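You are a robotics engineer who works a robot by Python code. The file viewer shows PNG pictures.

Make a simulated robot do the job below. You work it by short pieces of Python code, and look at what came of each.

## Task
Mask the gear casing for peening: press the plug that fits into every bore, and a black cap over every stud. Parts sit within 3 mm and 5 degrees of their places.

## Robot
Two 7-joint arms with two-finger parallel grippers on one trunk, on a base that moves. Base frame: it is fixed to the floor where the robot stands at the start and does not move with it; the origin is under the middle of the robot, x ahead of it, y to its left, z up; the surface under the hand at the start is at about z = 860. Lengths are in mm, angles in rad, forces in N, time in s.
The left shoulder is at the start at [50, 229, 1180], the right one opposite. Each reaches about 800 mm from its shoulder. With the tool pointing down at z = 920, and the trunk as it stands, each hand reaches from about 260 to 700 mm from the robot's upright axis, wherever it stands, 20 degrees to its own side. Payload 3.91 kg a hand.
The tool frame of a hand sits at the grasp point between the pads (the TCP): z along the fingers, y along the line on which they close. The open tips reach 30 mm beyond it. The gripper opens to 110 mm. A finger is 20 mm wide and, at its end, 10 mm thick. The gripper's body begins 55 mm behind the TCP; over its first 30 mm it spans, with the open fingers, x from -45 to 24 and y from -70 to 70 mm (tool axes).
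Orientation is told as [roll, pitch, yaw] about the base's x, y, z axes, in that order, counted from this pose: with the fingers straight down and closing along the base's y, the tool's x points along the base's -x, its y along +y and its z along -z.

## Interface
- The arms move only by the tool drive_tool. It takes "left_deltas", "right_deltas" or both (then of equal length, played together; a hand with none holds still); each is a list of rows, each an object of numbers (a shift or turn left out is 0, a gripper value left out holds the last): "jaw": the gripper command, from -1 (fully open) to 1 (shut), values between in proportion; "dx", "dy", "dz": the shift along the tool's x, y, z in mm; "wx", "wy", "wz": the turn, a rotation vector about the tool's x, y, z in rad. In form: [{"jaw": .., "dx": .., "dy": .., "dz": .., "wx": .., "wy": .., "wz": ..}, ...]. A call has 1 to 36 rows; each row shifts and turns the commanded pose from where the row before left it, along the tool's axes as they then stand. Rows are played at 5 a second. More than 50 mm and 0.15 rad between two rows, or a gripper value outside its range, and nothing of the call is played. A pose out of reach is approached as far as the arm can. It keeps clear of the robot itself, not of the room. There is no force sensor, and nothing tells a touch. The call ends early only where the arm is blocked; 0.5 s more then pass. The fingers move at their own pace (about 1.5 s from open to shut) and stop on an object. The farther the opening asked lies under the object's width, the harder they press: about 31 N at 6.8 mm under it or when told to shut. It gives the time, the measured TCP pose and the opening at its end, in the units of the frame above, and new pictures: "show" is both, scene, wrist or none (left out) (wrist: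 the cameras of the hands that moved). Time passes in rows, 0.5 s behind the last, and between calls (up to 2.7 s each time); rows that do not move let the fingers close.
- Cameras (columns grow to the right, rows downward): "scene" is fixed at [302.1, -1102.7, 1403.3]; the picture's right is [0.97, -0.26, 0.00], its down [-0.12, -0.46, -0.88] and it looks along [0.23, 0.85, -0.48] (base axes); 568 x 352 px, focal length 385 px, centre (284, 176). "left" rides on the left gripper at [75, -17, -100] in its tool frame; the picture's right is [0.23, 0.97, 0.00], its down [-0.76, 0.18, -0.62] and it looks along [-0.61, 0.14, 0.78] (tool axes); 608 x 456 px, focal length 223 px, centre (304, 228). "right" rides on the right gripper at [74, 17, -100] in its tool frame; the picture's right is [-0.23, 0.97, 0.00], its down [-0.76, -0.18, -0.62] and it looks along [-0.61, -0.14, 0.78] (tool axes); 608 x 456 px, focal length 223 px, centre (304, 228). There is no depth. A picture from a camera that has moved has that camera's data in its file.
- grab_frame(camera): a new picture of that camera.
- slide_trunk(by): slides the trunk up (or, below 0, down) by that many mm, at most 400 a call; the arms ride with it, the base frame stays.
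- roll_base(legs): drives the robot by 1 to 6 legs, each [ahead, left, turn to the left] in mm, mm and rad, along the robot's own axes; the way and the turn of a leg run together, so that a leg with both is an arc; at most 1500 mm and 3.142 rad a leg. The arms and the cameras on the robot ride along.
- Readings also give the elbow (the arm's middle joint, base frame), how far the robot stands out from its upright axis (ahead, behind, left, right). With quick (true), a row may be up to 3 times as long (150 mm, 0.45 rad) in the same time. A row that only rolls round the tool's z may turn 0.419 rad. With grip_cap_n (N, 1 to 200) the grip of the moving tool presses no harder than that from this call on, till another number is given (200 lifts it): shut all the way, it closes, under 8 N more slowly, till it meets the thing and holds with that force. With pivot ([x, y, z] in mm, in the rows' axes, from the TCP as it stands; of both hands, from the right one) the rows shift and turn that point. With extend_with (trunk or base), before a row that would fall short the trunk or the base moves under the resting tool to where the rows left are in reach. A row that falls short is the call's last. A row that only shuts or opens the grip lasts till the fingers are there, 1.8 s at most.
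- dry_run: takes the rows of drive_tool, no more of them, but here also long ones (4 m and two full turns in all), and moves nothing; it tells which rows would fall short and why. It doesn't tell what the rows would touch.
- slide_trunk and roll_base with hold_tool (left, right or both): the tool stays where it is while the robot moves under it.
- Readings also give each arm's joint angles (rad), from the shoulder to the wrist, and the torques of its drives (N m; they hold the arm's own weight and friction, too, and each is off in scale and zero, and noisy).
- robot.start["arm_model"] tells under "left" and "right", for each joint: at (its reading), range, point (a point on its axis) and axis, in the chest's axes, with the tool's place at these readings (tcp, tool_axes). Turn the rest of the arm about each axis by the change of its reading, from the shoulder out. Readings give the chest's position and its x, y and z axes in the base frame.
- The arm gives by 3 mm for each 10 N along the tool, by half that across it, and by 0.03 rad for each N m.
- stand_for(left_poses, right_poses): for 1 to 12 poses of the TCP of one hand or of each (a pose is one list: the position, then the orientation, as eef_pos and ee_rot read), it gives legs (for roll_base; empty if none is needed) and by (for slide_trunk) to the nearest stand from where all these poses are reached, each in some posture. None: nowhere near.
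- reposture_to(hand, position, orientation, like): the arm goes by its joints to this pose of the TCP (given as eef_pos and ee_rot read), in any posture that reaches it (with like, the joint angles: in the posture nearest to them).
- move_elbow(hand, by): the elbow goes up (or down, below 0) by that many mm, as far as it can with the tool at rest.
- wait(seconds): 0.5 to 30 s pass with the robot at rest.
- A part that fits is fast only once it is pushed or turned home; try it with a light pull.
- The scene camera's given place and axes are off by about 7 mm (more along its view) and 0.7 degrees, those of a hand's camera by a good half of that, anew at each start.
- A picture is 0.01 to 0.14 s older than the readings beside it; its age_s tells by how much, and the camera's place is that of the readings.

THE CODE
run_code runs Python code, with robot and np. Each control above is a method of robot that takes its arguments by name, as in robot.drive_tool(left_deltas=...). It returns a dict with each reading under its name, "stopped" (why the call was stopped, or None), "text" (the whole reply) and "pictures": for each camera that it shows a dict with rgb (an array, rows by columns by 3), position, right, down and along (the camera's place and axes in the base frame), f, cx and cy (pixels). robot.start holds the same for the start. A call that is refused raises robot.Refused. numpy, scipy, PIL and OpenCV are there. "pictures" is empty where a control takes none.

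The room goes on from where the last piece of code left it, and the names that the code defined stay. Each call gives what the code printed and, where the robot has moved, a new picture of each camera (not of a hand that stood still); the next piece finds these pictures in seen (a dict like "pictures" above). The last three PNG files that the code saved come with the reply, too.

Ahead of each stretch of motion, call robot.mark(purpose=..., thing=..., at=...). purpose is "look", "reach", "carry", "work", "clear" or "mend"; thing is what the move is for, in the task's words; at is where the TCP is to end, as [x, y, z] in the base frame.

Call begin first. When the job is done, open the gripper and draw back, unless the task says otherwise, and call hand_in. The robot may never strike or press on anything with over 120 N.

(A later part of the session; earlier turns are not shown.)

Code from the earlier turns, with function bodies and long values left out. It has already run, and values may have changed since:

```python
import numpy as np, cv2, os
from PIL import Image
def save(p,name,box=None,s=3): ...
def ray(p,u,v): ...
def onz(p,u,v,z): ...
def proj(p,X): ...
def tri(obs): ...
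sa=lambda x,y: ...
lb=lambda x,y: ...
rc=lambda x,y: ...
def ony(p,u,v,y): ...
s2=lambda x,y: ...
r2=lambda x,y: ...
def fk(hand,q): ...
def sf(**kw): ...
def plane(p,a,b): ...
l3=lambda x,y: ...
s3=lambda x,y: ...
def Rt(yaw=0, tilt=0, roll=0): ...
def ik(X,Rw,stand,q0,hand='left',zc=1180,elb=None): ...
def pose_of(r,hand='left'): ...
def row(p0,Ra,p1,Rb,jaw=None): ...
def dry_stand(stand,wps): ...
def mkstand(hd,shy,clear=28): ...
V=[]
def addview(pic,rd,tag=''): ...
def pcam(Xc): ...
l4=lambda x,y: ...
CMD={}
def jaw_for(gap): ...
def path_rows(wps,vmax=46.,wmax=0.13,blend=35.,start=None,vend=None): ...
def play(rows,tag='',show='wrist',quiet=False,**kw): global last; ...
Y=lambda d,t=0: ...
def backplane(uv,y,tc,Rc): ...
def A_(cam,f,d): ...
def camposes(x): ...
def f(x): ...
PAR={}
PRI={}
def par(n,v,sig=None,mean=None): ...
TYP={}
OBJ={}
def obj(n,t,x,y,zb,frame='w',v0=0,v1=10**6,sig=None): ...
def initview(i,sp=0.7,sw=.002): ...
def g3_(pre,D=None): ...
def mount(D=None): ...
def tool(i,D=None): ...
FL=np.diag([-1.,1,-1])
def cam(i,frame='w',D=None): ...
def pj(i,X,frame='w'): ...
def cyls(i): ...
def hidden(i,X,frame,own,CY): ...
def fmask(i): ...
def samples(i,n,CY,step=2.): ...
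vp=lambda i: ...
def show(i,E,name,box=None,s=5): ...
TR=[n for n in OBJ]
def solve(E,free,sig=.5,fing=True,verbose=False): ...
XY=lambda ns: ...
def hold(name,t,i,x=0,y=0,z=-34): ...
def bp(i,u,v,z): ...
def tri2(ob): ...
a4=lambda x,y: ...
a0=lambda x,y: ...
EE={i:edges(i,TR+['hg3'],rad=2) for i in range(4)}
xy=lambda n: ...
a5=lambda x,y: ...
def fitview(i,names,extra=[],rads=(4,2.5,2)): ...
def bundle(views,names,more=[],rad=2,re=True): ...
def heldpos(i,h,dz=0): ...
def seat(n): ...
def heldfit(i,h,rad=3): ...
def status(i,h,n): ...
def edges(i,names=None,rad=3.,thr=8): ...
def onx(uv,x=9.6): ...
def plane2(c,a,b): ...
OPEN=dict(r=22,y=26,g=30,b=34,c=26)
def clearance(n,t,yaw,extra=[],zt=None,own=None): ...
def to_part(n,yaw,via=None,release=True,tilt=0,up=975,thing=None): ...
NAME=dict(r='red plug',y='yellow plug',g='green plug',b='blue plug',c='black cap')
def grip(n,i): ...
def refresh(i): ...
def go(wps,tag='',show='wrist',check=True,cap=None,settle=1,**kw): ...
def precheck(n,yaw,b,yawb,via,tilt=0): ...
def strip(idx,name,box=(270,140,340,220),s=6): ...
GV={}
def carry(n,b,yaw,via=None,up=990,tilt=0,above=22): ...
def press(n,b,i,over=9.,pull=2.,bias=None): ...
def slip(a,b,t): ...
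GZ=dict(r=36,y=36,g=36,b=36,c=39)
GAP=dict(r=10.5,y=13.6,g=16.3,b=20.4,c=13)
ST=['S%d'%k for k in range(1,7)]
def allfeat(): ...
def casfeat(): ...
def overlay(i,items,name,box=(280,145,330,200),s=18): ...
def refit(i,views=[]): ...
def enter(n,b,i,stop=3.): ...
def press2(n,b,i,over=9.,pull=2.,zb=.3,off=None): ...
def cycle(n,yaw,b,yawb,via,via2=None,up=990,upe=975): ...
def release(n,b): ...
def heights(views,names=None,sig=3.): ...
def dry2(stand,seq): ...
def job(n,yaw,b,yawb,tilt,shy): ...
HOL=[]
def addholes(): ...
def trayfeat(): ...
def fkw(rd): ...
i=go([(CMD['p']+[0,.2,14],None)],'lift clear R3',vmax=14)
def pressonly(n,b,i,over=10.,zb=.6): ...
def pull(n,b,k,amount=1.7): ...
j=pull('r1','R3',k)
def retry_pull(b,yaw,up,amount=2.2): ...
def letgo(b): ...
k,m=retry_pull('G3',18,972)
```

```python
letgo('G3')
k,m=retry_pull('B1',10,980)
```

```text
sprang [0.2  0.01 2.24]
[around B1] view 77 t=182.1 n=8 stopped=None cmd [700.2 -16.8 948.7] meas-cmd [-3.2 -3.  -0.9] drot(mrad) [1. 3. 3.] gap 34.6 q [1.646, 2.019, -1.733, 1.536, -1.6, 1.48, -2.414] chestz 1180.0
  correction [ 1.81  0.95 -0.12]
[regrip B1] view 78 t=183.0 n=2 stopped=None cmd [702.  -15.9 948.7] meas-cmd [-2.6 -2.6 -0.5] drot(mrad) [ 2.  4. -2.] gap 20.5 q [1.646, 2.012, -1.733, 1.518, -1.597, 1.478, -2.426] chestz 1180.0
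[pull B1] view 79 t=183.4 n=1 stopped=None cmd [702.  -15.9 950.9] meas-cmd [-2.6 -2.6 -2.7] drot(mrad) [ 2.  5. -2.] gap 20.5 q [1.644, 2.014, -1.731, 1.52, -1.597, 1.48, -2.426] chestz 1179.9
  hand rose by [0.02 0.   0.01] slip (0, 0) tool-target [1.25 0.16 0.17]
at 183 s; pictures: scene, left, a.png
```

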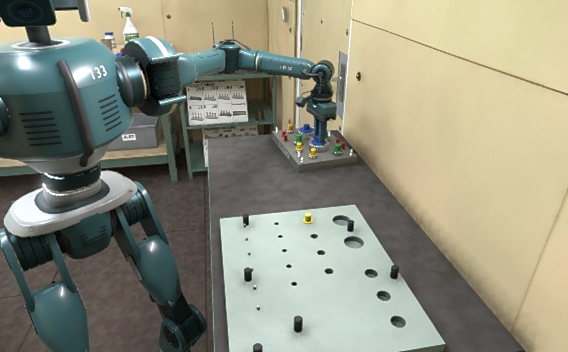

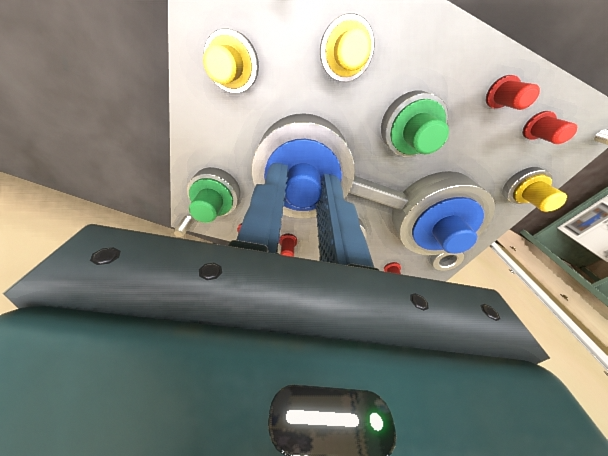

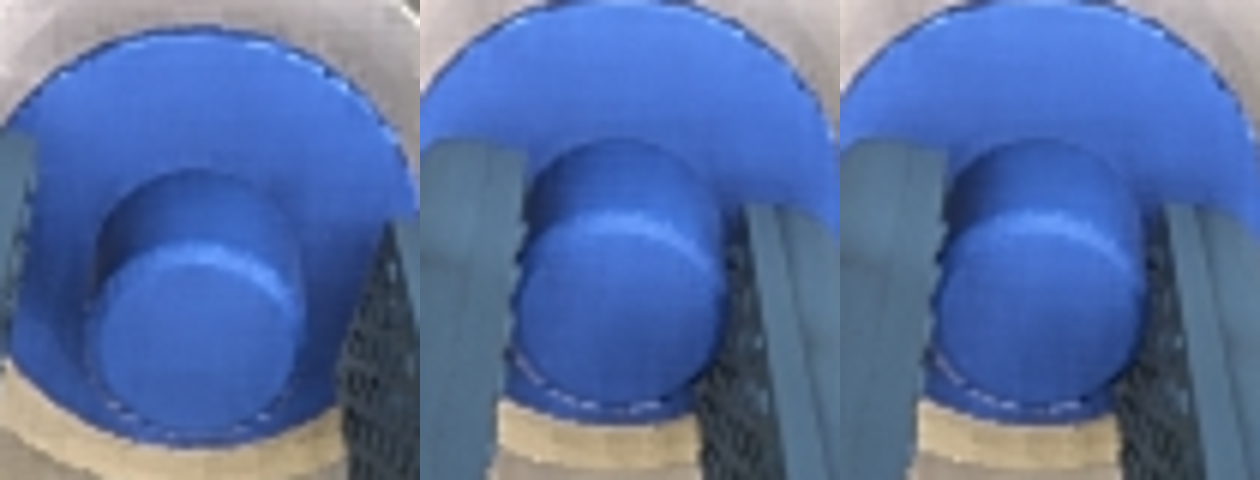

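```python
def grip(n,i,gain=.75):
    t=n[0];E=edges(i,[n],rad=2.5);old=xy(n);solve(E,XY([n]),fing=False)
    Rw=tool(i)[1];tgt=np.r_[xy(n),PAR['ztray']]-Rw[:,2]*GZ[t]
    if t=='c': tgt=np.r_[xy(n),PAR['ztray']+GZ[t]-30]-Rw[:,2]*30   # tip centre on the cap's axis
    d=tgt-tool(i)[0];print('  part moved',(xy(n)-old).round(2),'n',len(E),'correction',d.round(2))
    assert np.hypot(*d[:2])<5 and len(E)>15
    p0=CMD['p'].copy();d[:2]*=gain
    k=play(path_rows([(p0+[d[0],d[1],-8],None),(p0+d,None)],vmax=22,blend=4)+[dict(jaw=1.)],'grip '+n)
    OBJ[n]['v1']=k-1;h='h'+n
    fitview(k,trayfeat());p,Rw=tool(k);q=FL@(Rw.T@(np.r_[xy(n),PAR['ztray']]-p))
    hold(h,t,k,q[0],-.15,q[2]);PRI[h+'_y']=(-.15,.1)
    for r_ in(3,2):
        E=edges(k,[h],rad=r_);solve(E,XY([h]),fing=False)
    print('  held',[round(float(PAR[h+'_'+a]),2) for a in'xyz'],'expected',q.round(2),'n',len(E),'tray edges',len(EE[k]),'tool-target',(p-tgt).round(2))
    EE[k]+=E
    return k
letgo('B1')
i=to_part('y1',-25,via=[((640,-200),-8)],up=980);k=grip('y1',i);assert abs(V[k]['gap']-GAP['y'])<1.6
i=carry('y1','Y4',30,via=[((650,-140),0)],above=20,up=995);assert max(map(abs,V[i]['slip']))<=1
refit(i);overlay(i,[(seat('Y4'),8.2,(0,255,255)),(heldpos(i,'hy1'),11.5,(255,0,255))],'b.png',(260,120,350,210),9)
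k=pressonly('y1','Y4',i,over=9,zb=1.3);j=pull('y1','Y4',k,2.0);strip([i,k,j],'a.png')
```

```text
sprang [0.02 0.07 2.33]
[hover y1] view 81 t=187.1 n=14 stopped=None cmd [ 544.9 -387.3  943.9] meas-cmd [-2.6 -2.7  1.7] drot(mrad) [-1.  4. -3.] gap 26.1 q [1.536, 1.211, -1.674, 1.852, -1.616, 1.442, -1.906] chestz 1180.8
  part moved [ 0.45 -0.12] n 56 correction [  4.14   2.92 -31.59]
Traceback (most recent call last):
  File "code64", line 19, in <module>
    i=to_part('y1',-25,via=[((640,-200),-8)],up=980);k=grip('y1',i);assert abs(V[k]['gap']-GAP['y'])<1.6
                                                       ~~~~^^^^^^^^
  File "code64", line 7, in grip
    assert np.hypot(*d[:2])<5 and len(E)>15
           ^^^^^^^^^^^^^^^^^^^^^^^^^^^^^^^^
AssertionError
at 187 s; pictures: scene, left
```

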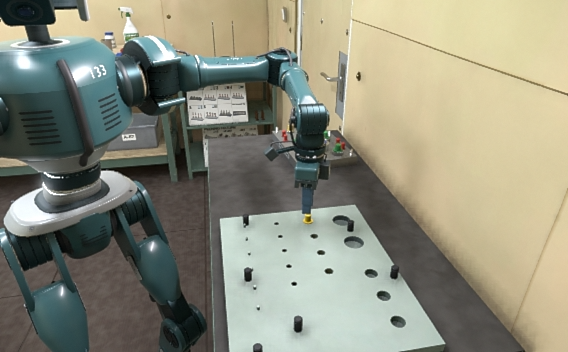

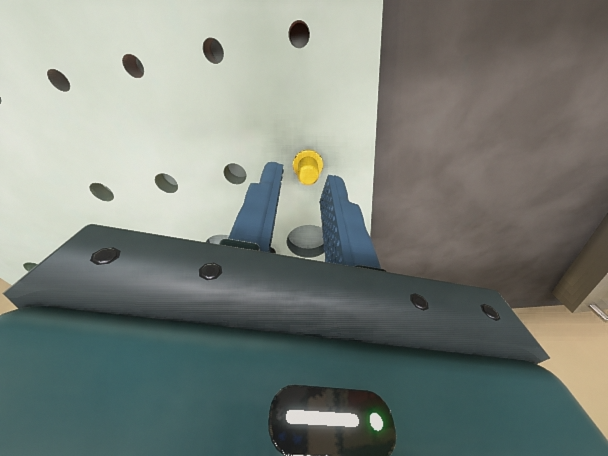

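```python
i=81;print(len(EE[i]),np.median([abs(e['r']) for e in EE[i]]),g3_('v81t'),g3_('v81w')*1000)
print(np.mean([tool(v_)[0]-V[v_]['cp'] for v_ in(54,56,57,58,59,61,62,63,64,67,69,72,73,76,77,80,81)],0))
CMD['p']=CMD['p']+[-1.5,-1.2,-.5]
def grip(n,i,gain=.8):
    t=n[0];E=edges(i,[n],rad=2.5);old=xy(n);solve(E,XY([n]),fing=False)
    Rw=tool(i)[1];tgt=np.r_[xy(n),PAR['ztray']+GZ[t]-30]-Rw[:,2]*30   # tip centre on the part's axis
    d=tgt-tool(i)[0];print('  part moved',(xy(n)-old).round(2),'n',len(E),'correction',d.round(2))
    assert np.hypot(*d[:2])<7 and len(E)>15
    p0=CMD['p'].copy();d[:2]*=gain
    k=play(path_rows([(p0+[d[0],d[1],-8],None),(p0+d,None)],vmax=22,blend=4)+[dict(jaw=1.)],'grip '+n)
    OBJ[n]['v1']=k-1;h='h'+n
    fitview(k,trayfeat());p,Rw=tool(k);q=FL@(Rw.T@(np.r_[xy(n),PAR['ztray']]-p))
    hold(h,t,k,q[0],-.15,q[2]);PRI[h+'_y']=(-.15,.1)
    for r_ in(3,2):
        E=edges(k,[h],rad=r_);solve(E,XY([h]),fing=False)
    print('  held',[round(float(PAR[h+'_'+a]),2) for a in'xyz'],'expected',q.round(2),'n',len(E),'tray edges',len(EE[k]),'tool-target',(p-tgt).round(2))
    EE[k]+=E
    return k
k=grip('y1',i);assert abs(V[k]['gap']-GAP['y'])<1.6
i=carry('y1','Y4',30,via=[((650,-140),0)],above=20,up=995);assert max(map(abs,V[i]['slip']))<=1
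refit(i);overlay(i,[(seat('Y4'),8.2,(0,255,255)),(heldpos(i,'hy1'),11.5,(255,0,255))],'b.png',(260,120,350,210),9)
k=pressonly('y1','Y4',i,over=9,zb=1.3);j=pull('y1','Y4',k,2.0);strip([i,k,j],'a.png')
```

```text
292 0.1251115092506842 [-1.38 -0.3   0.2 ] [ 0.15 -1.71 -1.02]
[-1.72 -1.6  -0.43]
  part moved [-0.01  0.  ] n 57 correction [  4.12   2.92 -31.59]
[grip y1] view 82 t=188.6 n=5 stopped=None cmd [ 546.7 -386.2  911.8] meas-cmd [-1.5  0.1 -0.3] drot(mrad) [-1.  4. -3.] gap 13.7 q [1.47, 1.206, -1.698, 1.826, -1.658, 1.365, -1.918] chestz 1180.7
  held [0.19, -0.14, -34.69] expected [  0.17   0.09 -34.69] n 14 tray edges 213 tool-target [-0.16 -0.01 -1.3 ]
[hover Y4] view 83 t=192.4 n=18 stopped=None cmd [730.7 148.  949.9] meas-cmd [-0.2  0.7 -2.2] drot(mrad) [-6.  6. -1.] gap 13.7 q [1.686, 2.014, -1.717, 0.941, -1.58, 1.513, -2.658] chestz 1174.4
  slip px (0, -1) edges 525 med 0.16 view corr [ 0.84 -0.19  0.57] [ 1.13  0.55 -2.05] to go [ -1.02  -0.42 -18.83]
  med 0.15 {'pG3': np.float64(1.6), 'pY3': np.float64(1.9), 'pB2': np.float64(1.8), 'pR4': np.float64(0.7), 'pR3': np.float64(0.6)}
[press Y4] view 84 t=193.8 n=6 stopped=None cmd [729.8 147.5 923.2] meas-cmd [1.4 0.4 8.3] drot(mrad) [-4. -3. -2.] gap 13.7 q [1.71, 2.012, -1.798, 0.937, -1.557, 1.454, -2.658] chestz 1175.2
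  part-seat [0.27 0.11 1.4 ] give [-0.01  0.04  9.09] slip px (0, 0) tau [-1.49, -1.96, -0.74, 1.83, 1.04, 1.25, 0.04]
[pull Y4] view 85 t=194.5 n=2 stopped=None cmd [729.8 147.5 934.3] meas-cmd [ 1.4  0.4 -2.8] drot(mrad) [-3. -1. -2.] gap 13.7 q [1.696, 2.021, -1.782, 0.953, -1.557, 1.459, -2.651] chestz 1173.0
  hand rose by 0.05 slip (0, 0)
at 195 s; pictures: scene, left, b.png, a.png
```

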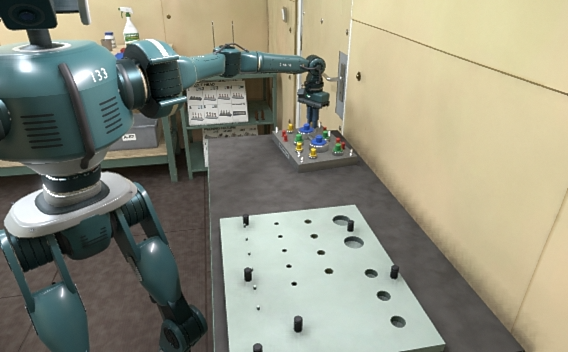

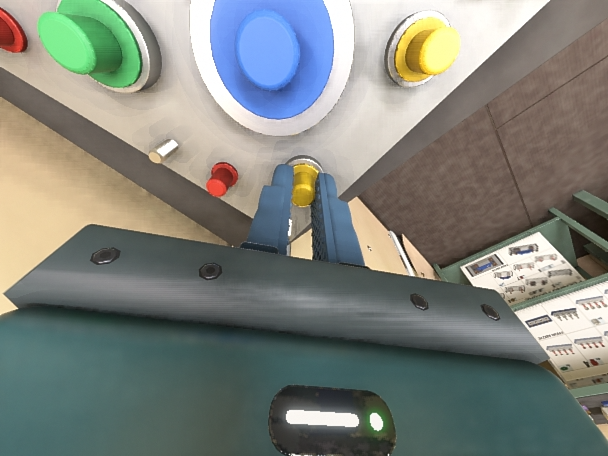

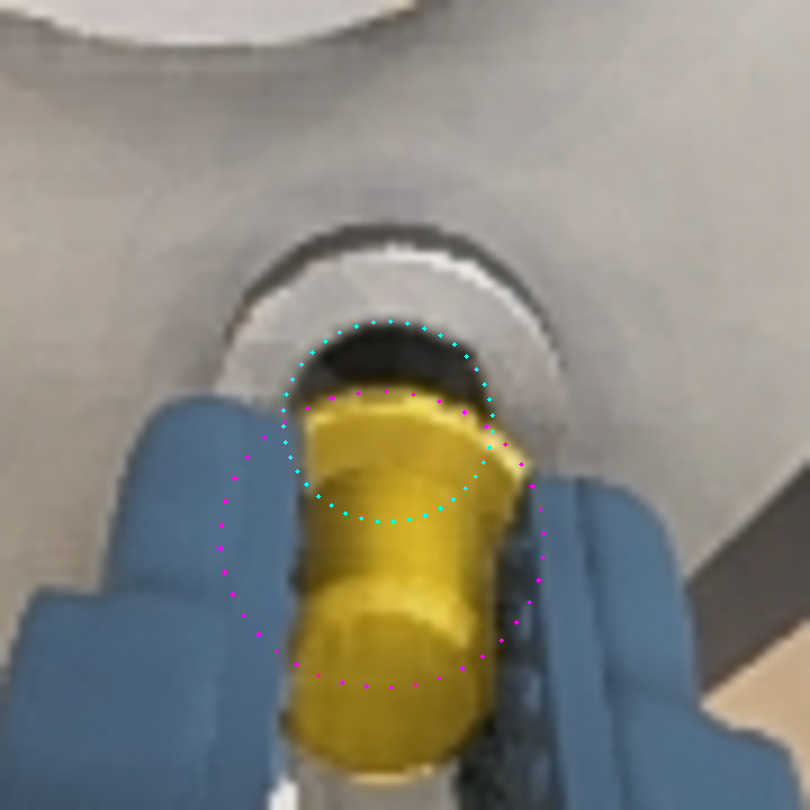

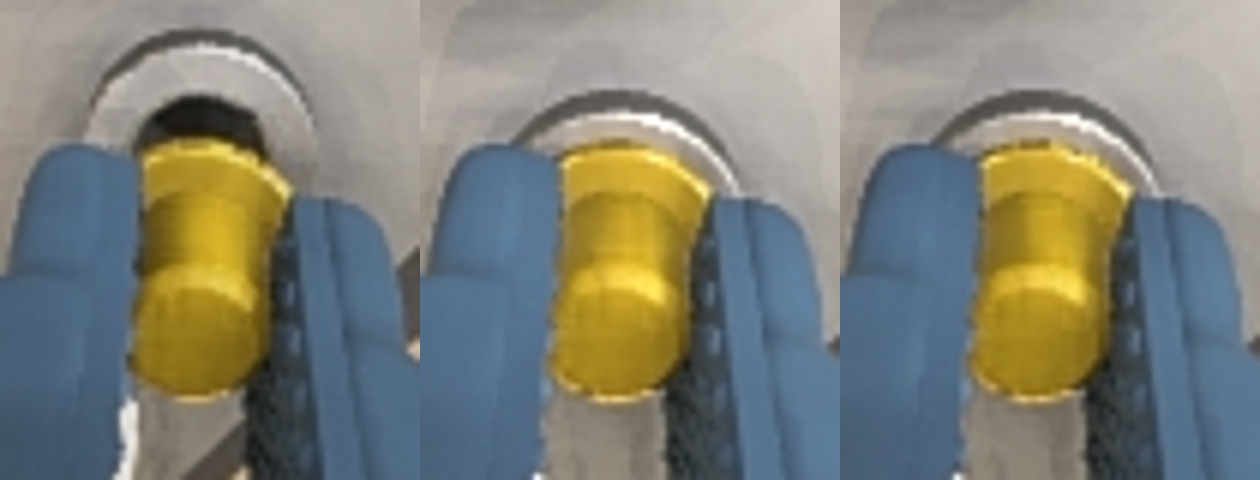

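```python
k=release('y1','Y4')
CV=[4,5,9,13,14,18,19,22,23,26,27,30,31,34,35,39,41,44,46,49,51,54,56,59,61,64,67,72,73,77,83,k]
for rad in(2,1.5):
    ES=sum([edges(v_,ST,rad=rad) for v_ in CV],[]);sd=solve(ES,XY(ST)+['S_r','S_h'],fing=False)
print({n:(xy(n).round(2),sum(e['n']==n for e in ES)) for n in ST},PAR['S_r'],PAR['S_h'])
def montage(names,views,name,nmax=7,w=22,s=4.4):
    rows=[]
    for n in names:
        vs=sorted(views,key=lambda v_:-sum(e['n']==n and e['i']==v_ for e in ES));vs=[v_ for v_ in vs[:2*nmax:2]];ims=[]
        for v_ in vs:
            c=pj(v_,np.r_[xy(n),PAR['zc']+10]).astype(int);box=(c[0]-w,c[1]-w,c[0]+w,c[1]+w)
            im=np.array(Image.fromarray(V[v_]['rgb']).crop(box).resize((int(2*w*s),)*2,Image.BICUBIC));ph=np.linspace(0,2*np.pi,17)
            for z,r_ in((0,4),(20,3.3)):
                for q in pj(v_,np.c_[xy(n)[0]+r_*np.cos(ph),xy(n)[1]+r_*np.sin(ph),PAR['zc']+z+0*ph]):cv2.circle(im,tuple(((q-box[:2])*s).astype(int).tolist()),1,(255,0,255),-1)
            ims.append(im)
        rows.append(np.hstack(ims))
    Image.fromarray(np.vstack(rows)).save(name)
montage(ST,CV,'a.png')
save(V[62],'b.png',(130,0,330,140),7)
```

```text
[release Y4 ] view 86 hand sprang by [-1.01 -0.59  1.99]
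{'S1': (array([616.98, -99.51]), 133), 'S2': (array([619.2, -61.1]), 184), 'S3': (array([602.39, 157.  ]), 439), 'S4': (array([783.52, -89.2 ]), 355), 'S5': (array([771.34,  75.97]), 313), 'S6': (array([768.21, 166.32]), 308)} 3.590735247472605 19.170479923045054
at 195 s; pictures: scene, left, a.png, b.png
```

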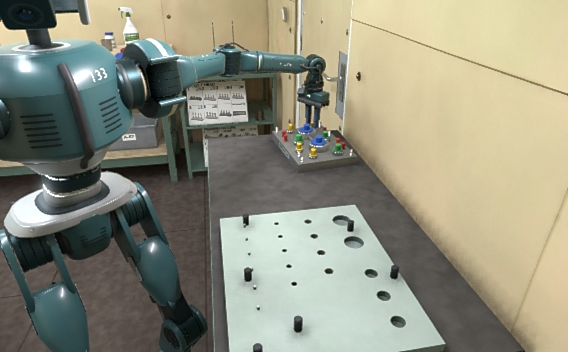

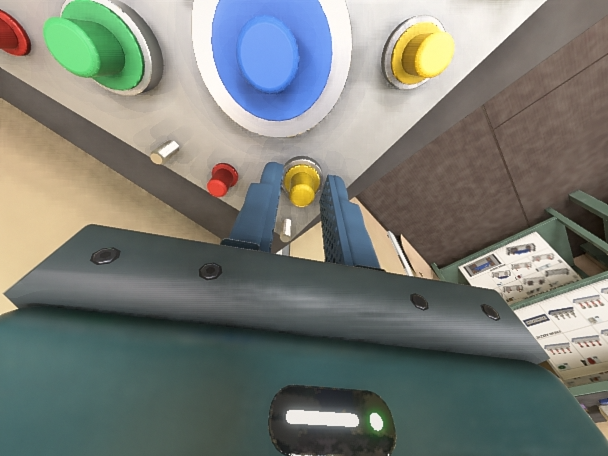

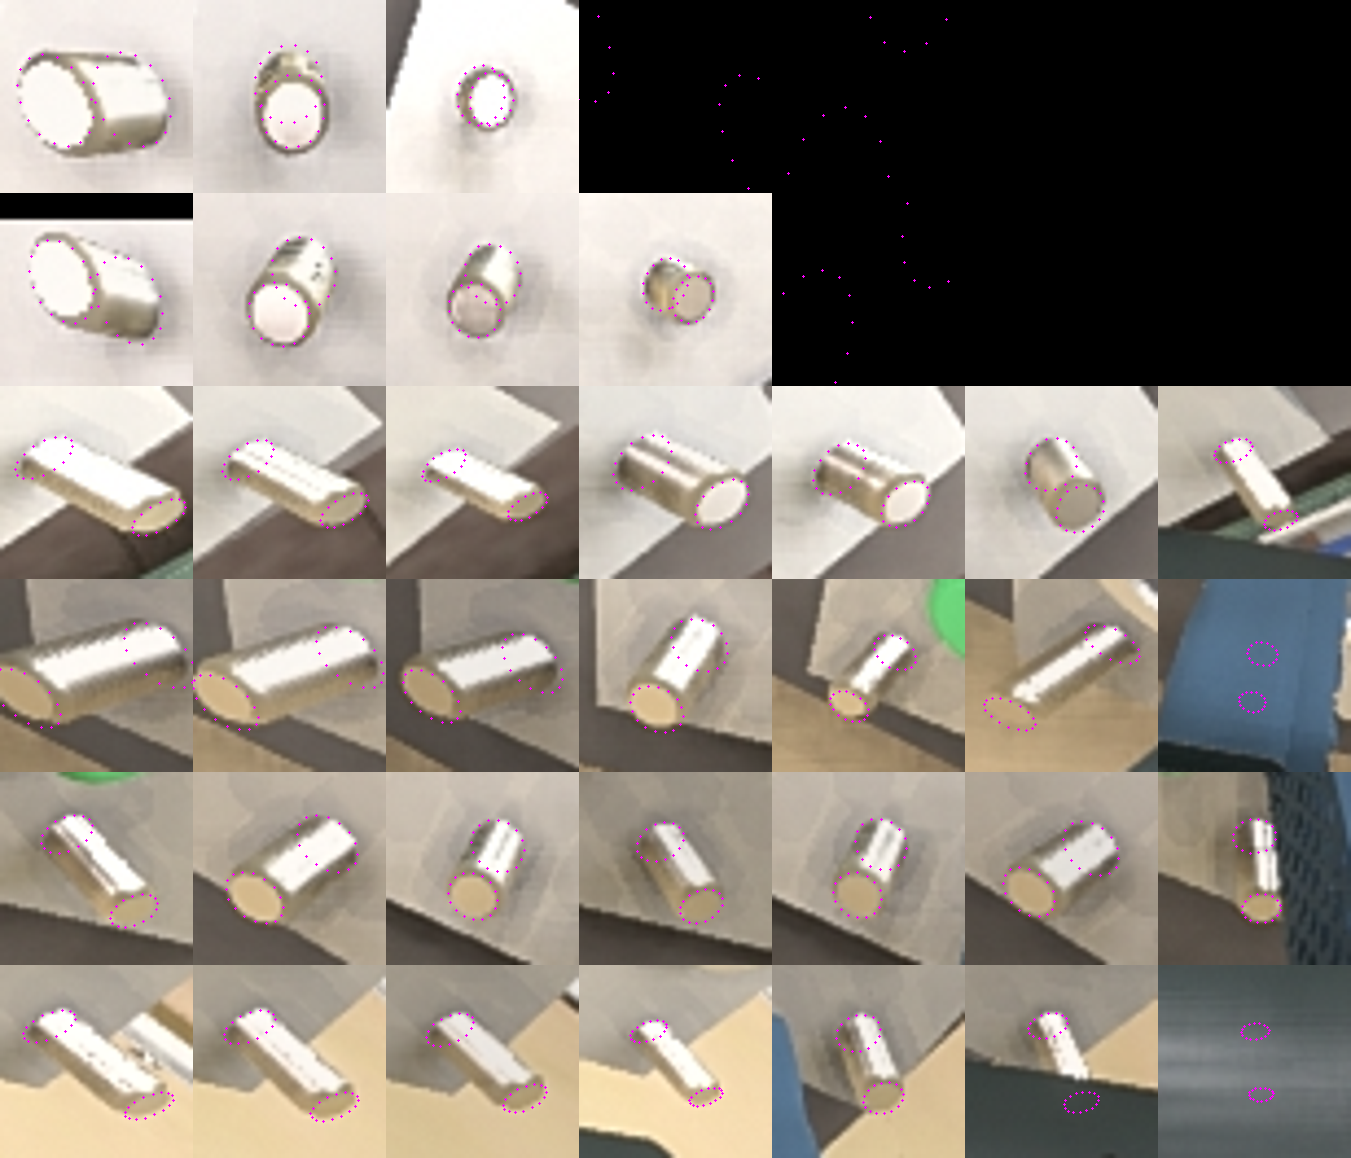

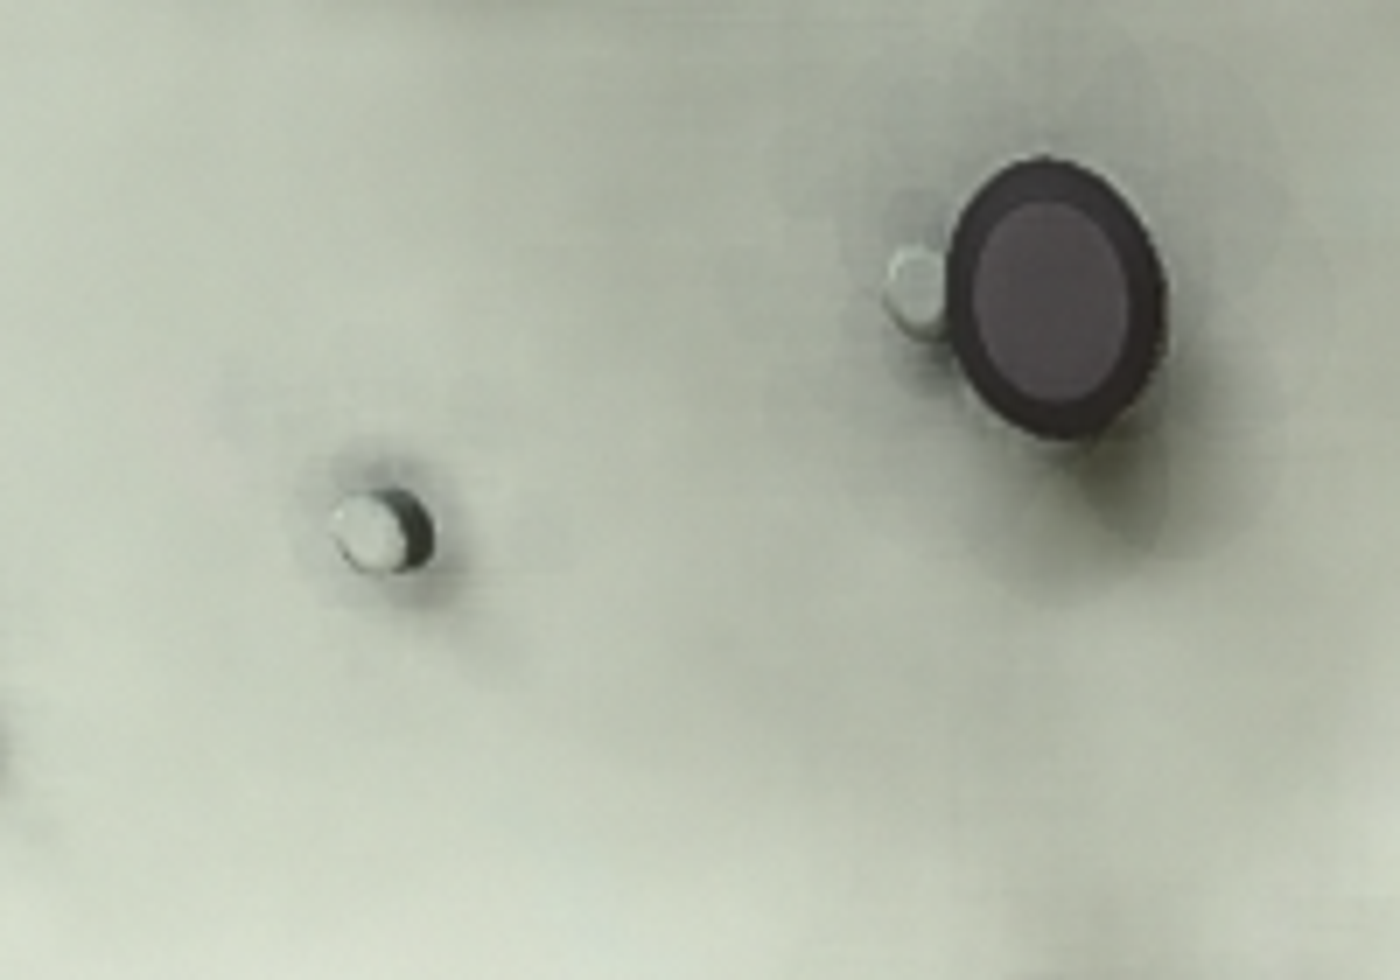

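```python
X=bp(62,130+368/7,533/7,883);print(X,[ (v_,pj(v_,X).round(1)) for v_ in(53,57,58,63)])
t_,_=cam(62);base=bp(62,130+398/7,529/7,PAR['ztray']);dd=np.hypot(*(base-t_)[:2])
top=bp(62,130+368/7,533/7,PAR['ztray']);print('peg height about',(t_[2]-PAR['ztray'])*(1-dd/np.hypot(*(top-t_)[:2])),'peg by c5',bp(62,130+915/7,280/7,883)[:2]-xy('c5'))
OPEN['c']=24;GZ['c']=39.5
i=to_part('c5',-35,via=[((600,-170),-5)],up=982);k=grip('c5',i);print(V[k]['gap'])
show(k,[e for e in EE[k] if e['n']=='hc5'],'c.png',(270,140,340,220),12);show(i,EE[i],'a.png')
```

```text
[ 392.23 -422.86  883.  ] [(53, array([359.4, -22.6])), (57, array([264.4,  39.4])), (58, array([245.2,  31.9])), (63, array([152.5,  71.8]))]
peg height about 5.850376471669593 peg by c5 [ -6.01 -10.53]
[hover c5] view 87 t=199.3 n=19 stopped=None cmd [ 400.9 -362.1  947.4] meas-cmd [-1.4  1.   2. ] drot(mrad) [ 1.  2. -2.] gap 24.4 q [1.525, 1.168, -1.656, 2.313, -1.669, 1.491, -1.574] chestz 1173.2
  part moved [ 0.03 -0.  ] n 41 correction [  1.29  -0.39 -31.94]
[grip c5] view 88 t=201.0 n=5 stopped=None cmd [ 401.9 -362.5  915.4] meas-cmd [-1.   0.1  2.1] drot(mrad) [-1.  1. -4.] gap 14.1 q [1.421, 1.152, -1.693, 2.281, -1.787, 1.415, -1.574] chestz 1182.1
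Traceback (most recent call last):
  File "code65", line 13, in grip
    fitview(k,trayfeat());p,Rw=tool(k);q=FL@(Rw.T@(np.r_[xy(n),PAR['ztray']]-p))
    ~~~~~~~^^^^^^^^^^^^^^
  File "code22", line 9, in fitview
    E=edges(i,names,rad=rad);sd=solve(E,vp(i)+extra,fing=False)
                                ~~~~~^^^^^^^^^^^^^^^^^^^^^^^^^^
  File "code18", line 22, in solve
    r0=res(x)
  File "code18", line 15, in res
    Rw=Rot.from_rotvec(x[iv[:,3:]]).as_matrix()@Rv;T=(p0+x[iv[:,:3]]+Rw@t)[vi];Rm=(Rw@Rq)[vi]
                         ~~^^^^^^
IndexError: too many indices for array: array is 1-dimensional, but 2 were indexed
at 201 s; pictures: scene, left
```

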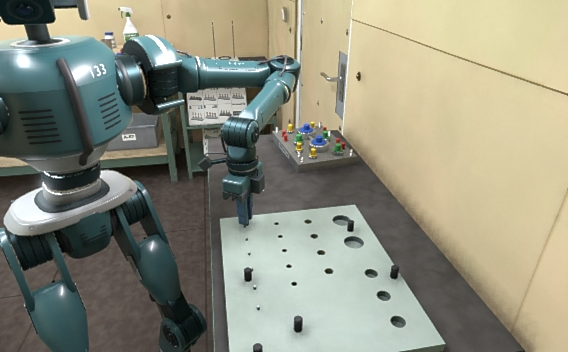

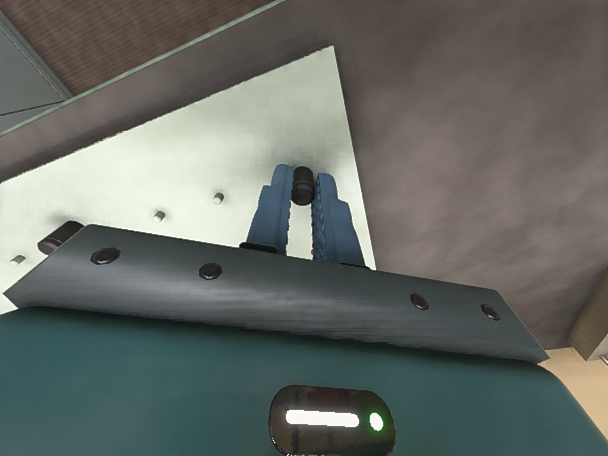

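```python
par('P_r',2.8,.5);par('P_h',6,1);TYP['P']=[('P_r','0','P_h')];PEG=[]
for a in range(6):
    obj('P%d'%a,'P',395.8-3.5*a,-373-49.9*a,'ztray');PEG.append('P%d'%a)
PV=[1,32,33,37,38,52,53,57,58,62,63,87]
for rad in(4,3,2,2):
    EP=sum([edges(v_,PEG,rad=rad,thr=10) for v_ in PV],[]);solve(EP,XY(PEG)+['P_r','P_h'],fing=False)
print({n:xy(n).round(1) for n in PEG},PAR['P_r'],PAR['P_h'])
def trayfeat():
    addholes();return [n for n in TR if OBJ[n]['v1']>=len(V)-1]+HOL+PEG
def fitview(i,names,extra=[],rads=(4,2.5,2)):
    sd=None
    for rad in rads:
        E=edges(i,names,rad=rad)
        if len(E)>=10: sd=solve(E,vp(i)+extra,fing=False)
    EE[i]=E;return sd
k=88;n='c5';h='hc5'
sd=fitview(k,trayfeat());p,Rw=tool(k);q=FL@(Rw.T@(np.r_[xy(n),PAR['ztray']]-p));print(len(EE[k]),sd,q,V[k]['p0'],p)
hold(h,'c',k,q[0],-.15,q[2]);PRI[h+'_y']=(-.15,.1)
for r_ in(3,2):
    E=edges(k,[h],rad=r_);solve(E,XY([h]),fing=False)
print([PAR[h+'_'+a] for a in'xyz'],len(E))
show(k,E,'c.png',(270,140,340,220),12);save(V[53],'a.png',(20,30,140,110),10);strip([87,88],'b.png',s=8)
```

```text
{'P0': array([ 395.7, -372.7]), 'P1': array([ 392.5, -422.2]), 'P2': array([ 389.2, -472.1]), 'P3': array([ 386. , -521.8]), 'P4': array([ 382.8, -571.6]), 'P5': array([ 379.4, -621.5])} 2.7666334855789048 6.209820753073069
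35 {'v88t0': 0.23931262017756738, 'v88t1': 0.3347841804561081, 'v88t2': 0.44386816677326313, 'v88w0': 0.0018554393033662804, 'v88w1': 0.0019868331357103244, 'v88w2': 0.0016977273011453992} [  0.04   0.63 -40.16] [ 400.86 -362.68  918.04] [ 400.53 -362.58  918.04]
[0.1427337301660445, -0.15861997267496436, -40.16035000267324] 16
at 201 s; pictures: c.png, a.png, b.png
```

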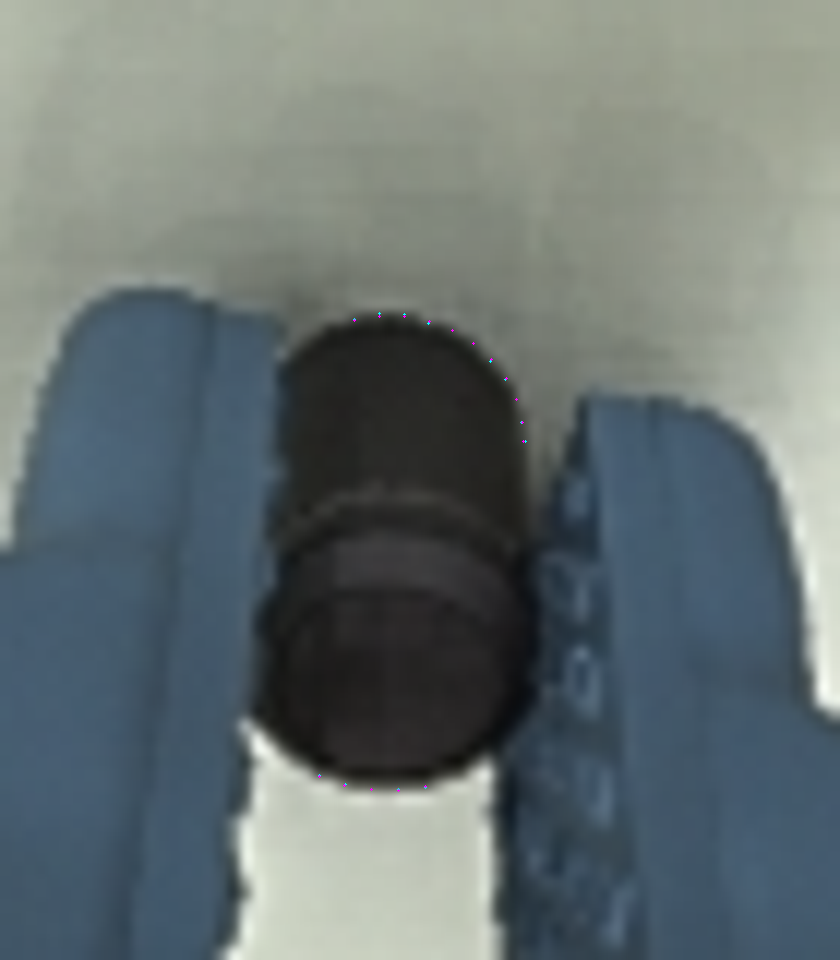

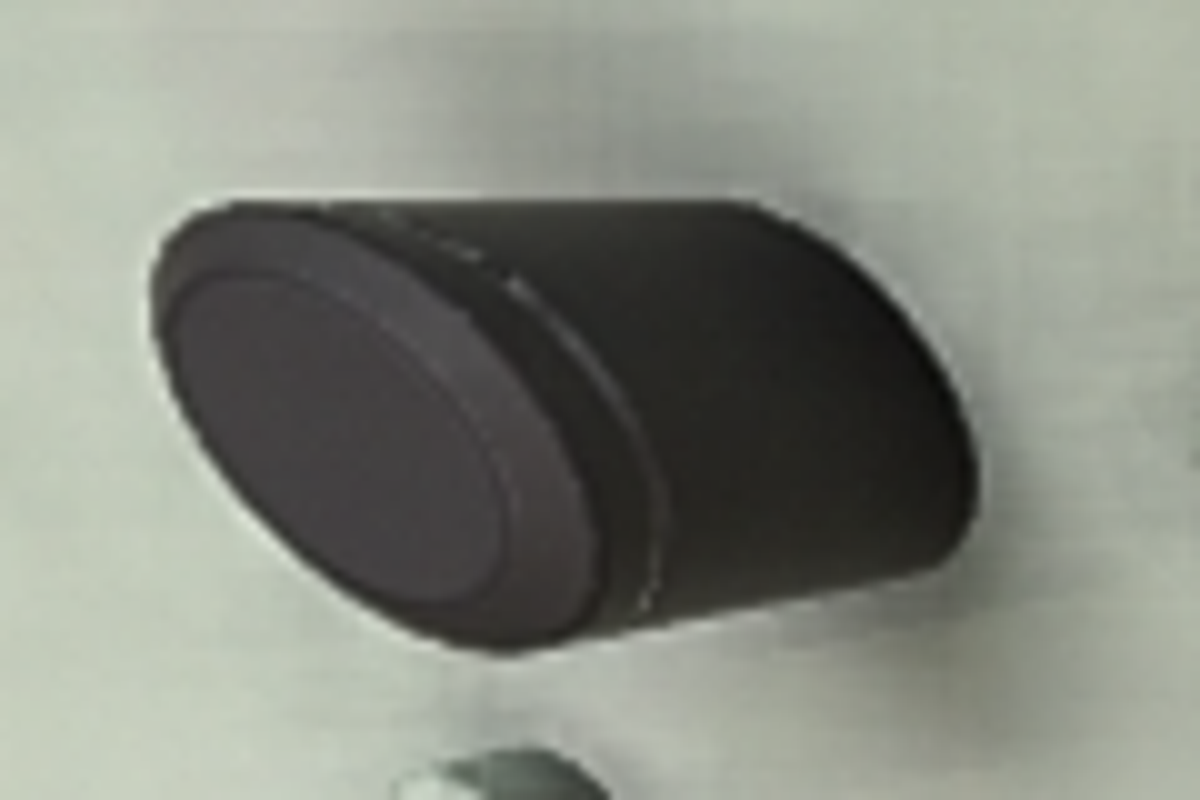

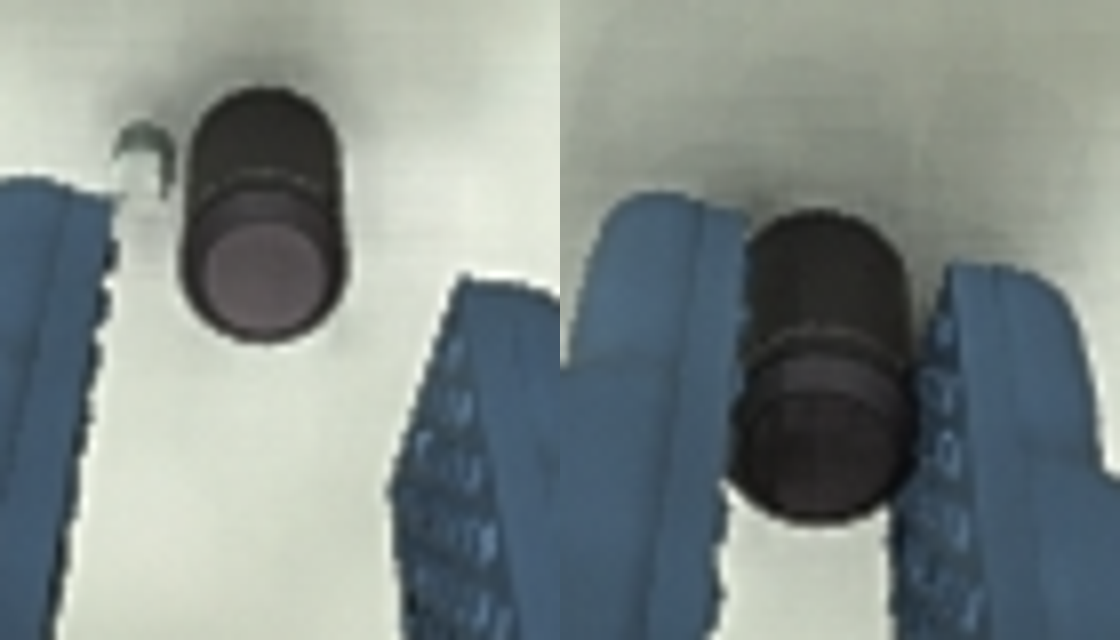

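```python
GAP['c']=14.
i=carry('c5','S1',10,via=[((545,-260),-12)],above=28,up=985)
refit(i);print('to go',seat('S1')-heldpos(i,'hc5'))
overlay(i,[(seat('S1'),4,(0,255,255)),(heldpos(i,'hc5'),7.4,(255,0,255))],'b.png');show(i,EE[i],'a.png')
```

```text
[hover S1] view 89 t=203.8 n=13 stopped=None cmd [616.8 -99.4 957.2] meas-cmd [2.1 2.  1.8] drot(mrad) [ 3.  8. -6.] gap 14.0 q [1.569, 2.059, -1.672, 1.946, -1.604, 1.48, -2.054] chestz 1180.2
  slip px (0, 0) edges 425 med 0.23 view corr [-0.31 -0.1  -0.46] [-1.65 -0.5  -0.09] to go [ -1.46  -1.79 -29.25]
  med 0.22 {'pG1': np.float64(1.5), 'pY2': np.float64(1.7), 'pY3': np.float64(1.4), 'pR1': np.float64(0.7), 'pR2': np.float64(0.7)}
to go [ -1.4   -1.79 -29.25]
at 204 s; pictures: scene, left, b.png, a.png
```

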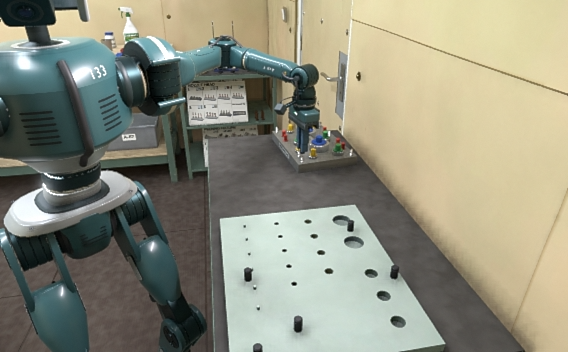

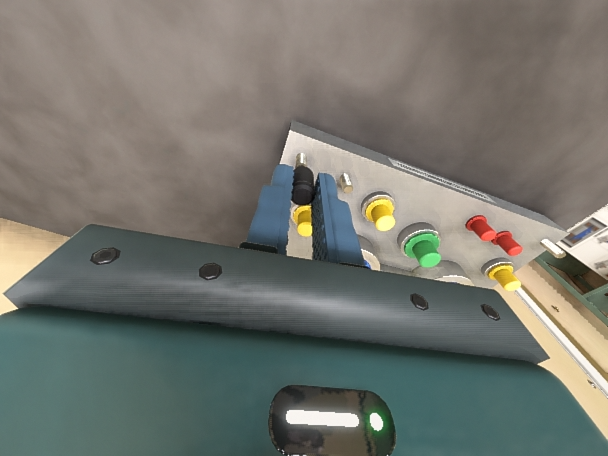

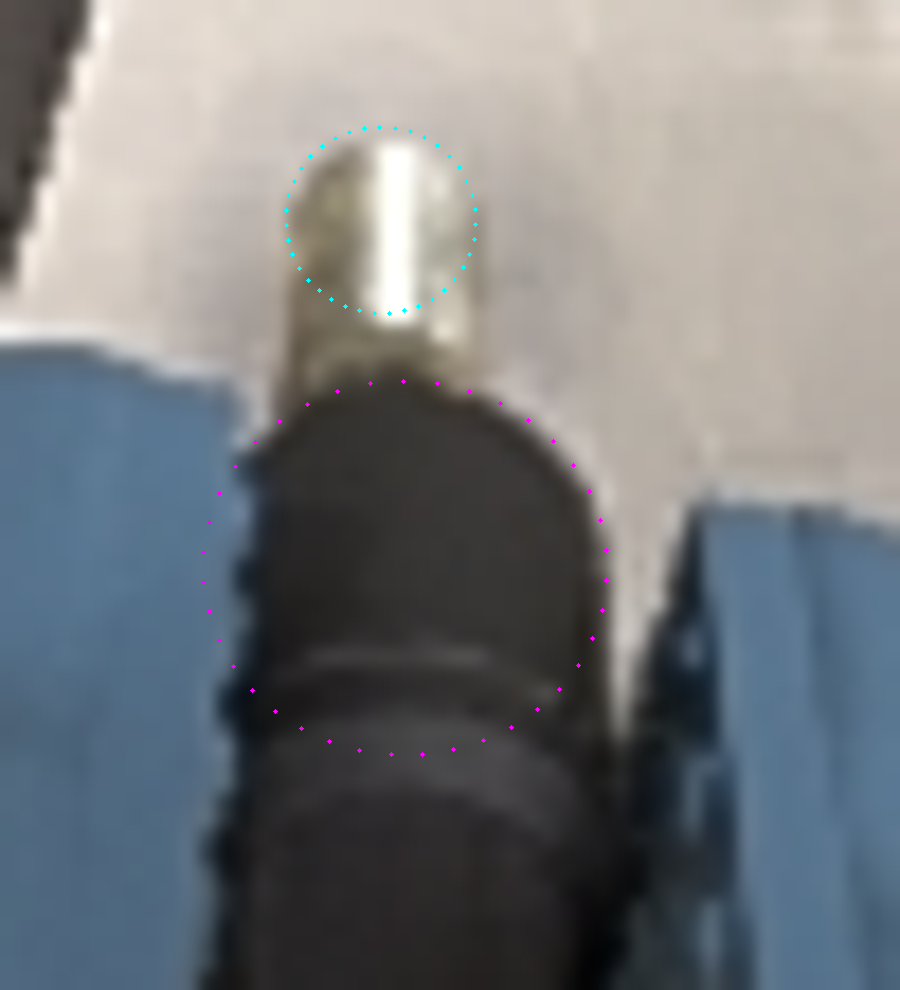

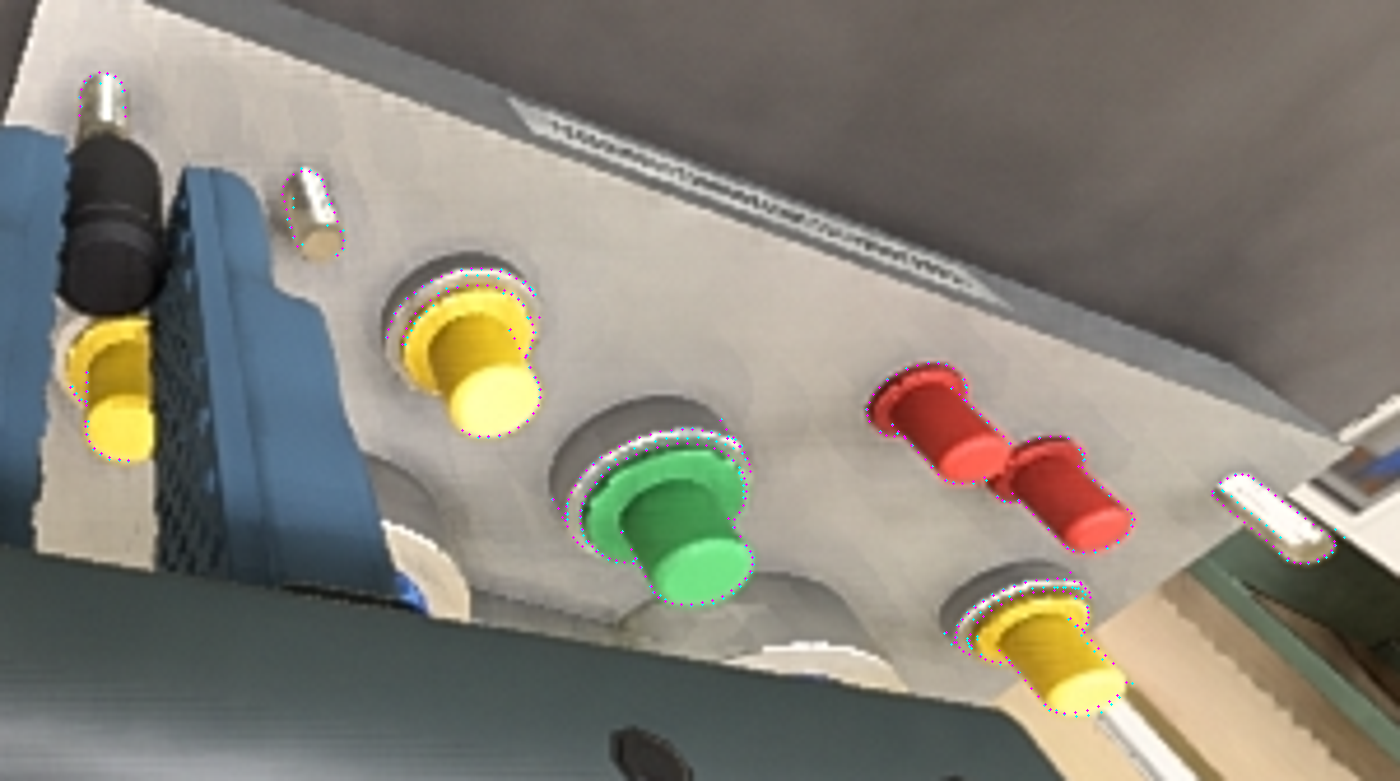

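```python
def near(n,b,i,stop=23.,gain=.85):
    h='h'+n;d=seat(b)-heldpos(i,h);p0=CMD['p'].copy()
    k=go([(p0+[gain*d[0],gain*d[1],d[2]+stop],None)],'near '+b,vmax=10,settle=0)
    fitview(k,casfeat());print('  to go',(seat(b)-heldpos(k,h)).round(2),'slip',slip(GV[n],k,n[0]));return k
j=near('c5','S1',i)
assert np.hypot(*(seat('S1')-heldpos(j,'hc5'))[:2])<1.2
j2=enter('c5','S1',j,stop=12)
strip([i,j,j2],'a.png')
```

```text
[near S1] view 90 t=204.7 n=3 stopped=None cmd [ 615.6 -100.9  950.9] meas-cmd [0.6 1.1 0.1] drot(mrad) [ 3.  8. -5.] gap 14.0 q [1.562, 2.054, -1.691, 1.951, -1.609, 1.457, -2.042] chestz 1180.2
  to go [  0.54   0.95 -22.34] slip (0, 0)
[enter S1] view 91 t=205.6 n=3 stopped=None cmd [ 616.2 -100.   940.6] meas-cmd [-0.5  1.9  0.5] drot(mrad) [ 3.  8. -6.] gap 14.0 q [1.553, 2.051, -1.717, 1.944, -1.618, 1.421, -2.044] chestz 1180.2
  to go [  0.07   0.22 -12.62] give [-0.1  -0.19  0.62] slip (0, 0)
at 206 s; pictures: scene, left, a.png
```

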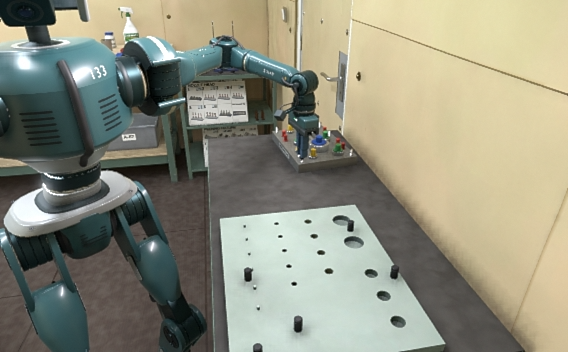

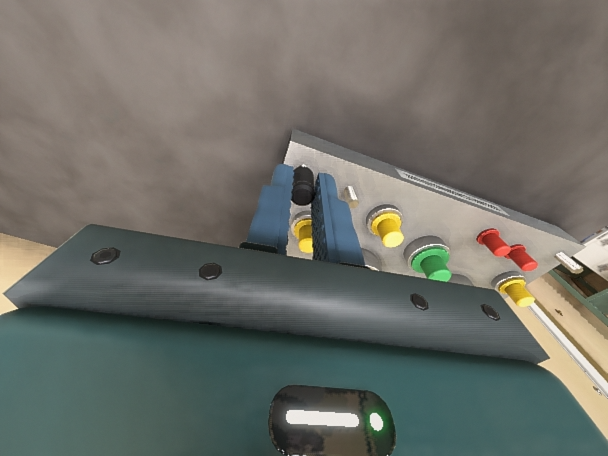

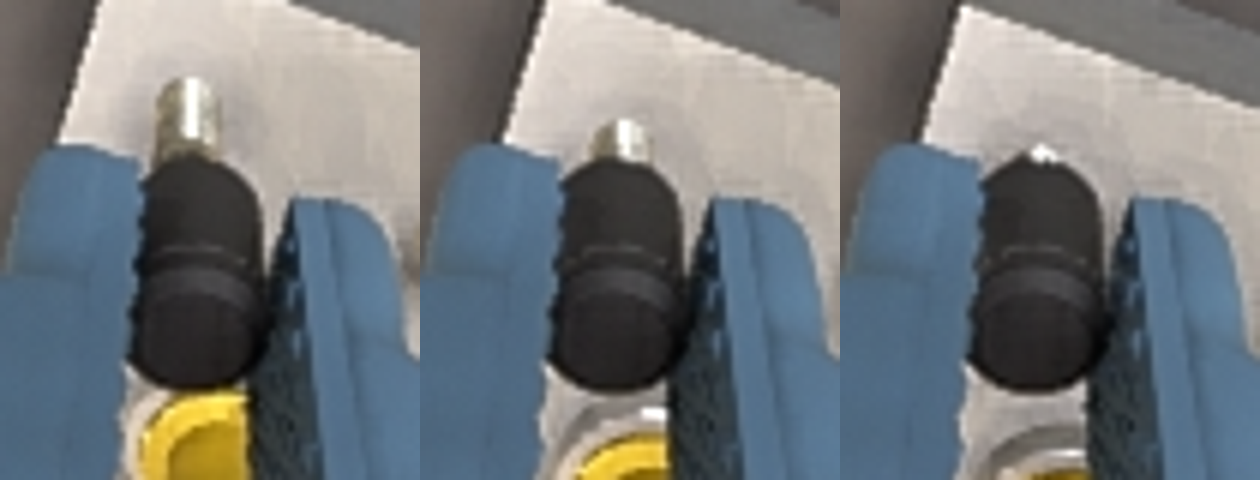

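```python
k=pressonly('c5','S1',j2,over=8.5,zb=.6);j=pull('c5','S1',k,1.8);strip([j2,k,j],'a.png')
```

```text
[press S1] view 92 t=207.0 n=5 stopped=None cmd [616.2 -99.7 920.1] meas-cmd [0.5 1.  8.4] drot(mrad) [-2.  1. -7.] gap 14.1 q [1.559, 2.044, -1.761, 1.936, -1.635, 1.382, -2.042] chestz 1177.9
  part-seat [-0.08 -0.07  0.23] give [-0.35  0.07  8.13] slip px (0, 1) tau [-1.36, -2.18, 0.41, 1.15, 0.54, -1.5, 0.03]
[pull S1] view 93 t=207.7 n=2 stopped=None cmd [616.2 -99.7 930. ] meas-cmd [ 0.6  1.  -1.7] drot(mrad) [-2.  3. -7.] gap 14.0 q [1.553, 2.049, -1.752, 1.944, -1.634, 1.386, -2.04] chestz 1177.2
  hand rose by -0.15 slip (0, 0)
at 208 s; pictures: scene, left, a.png
```

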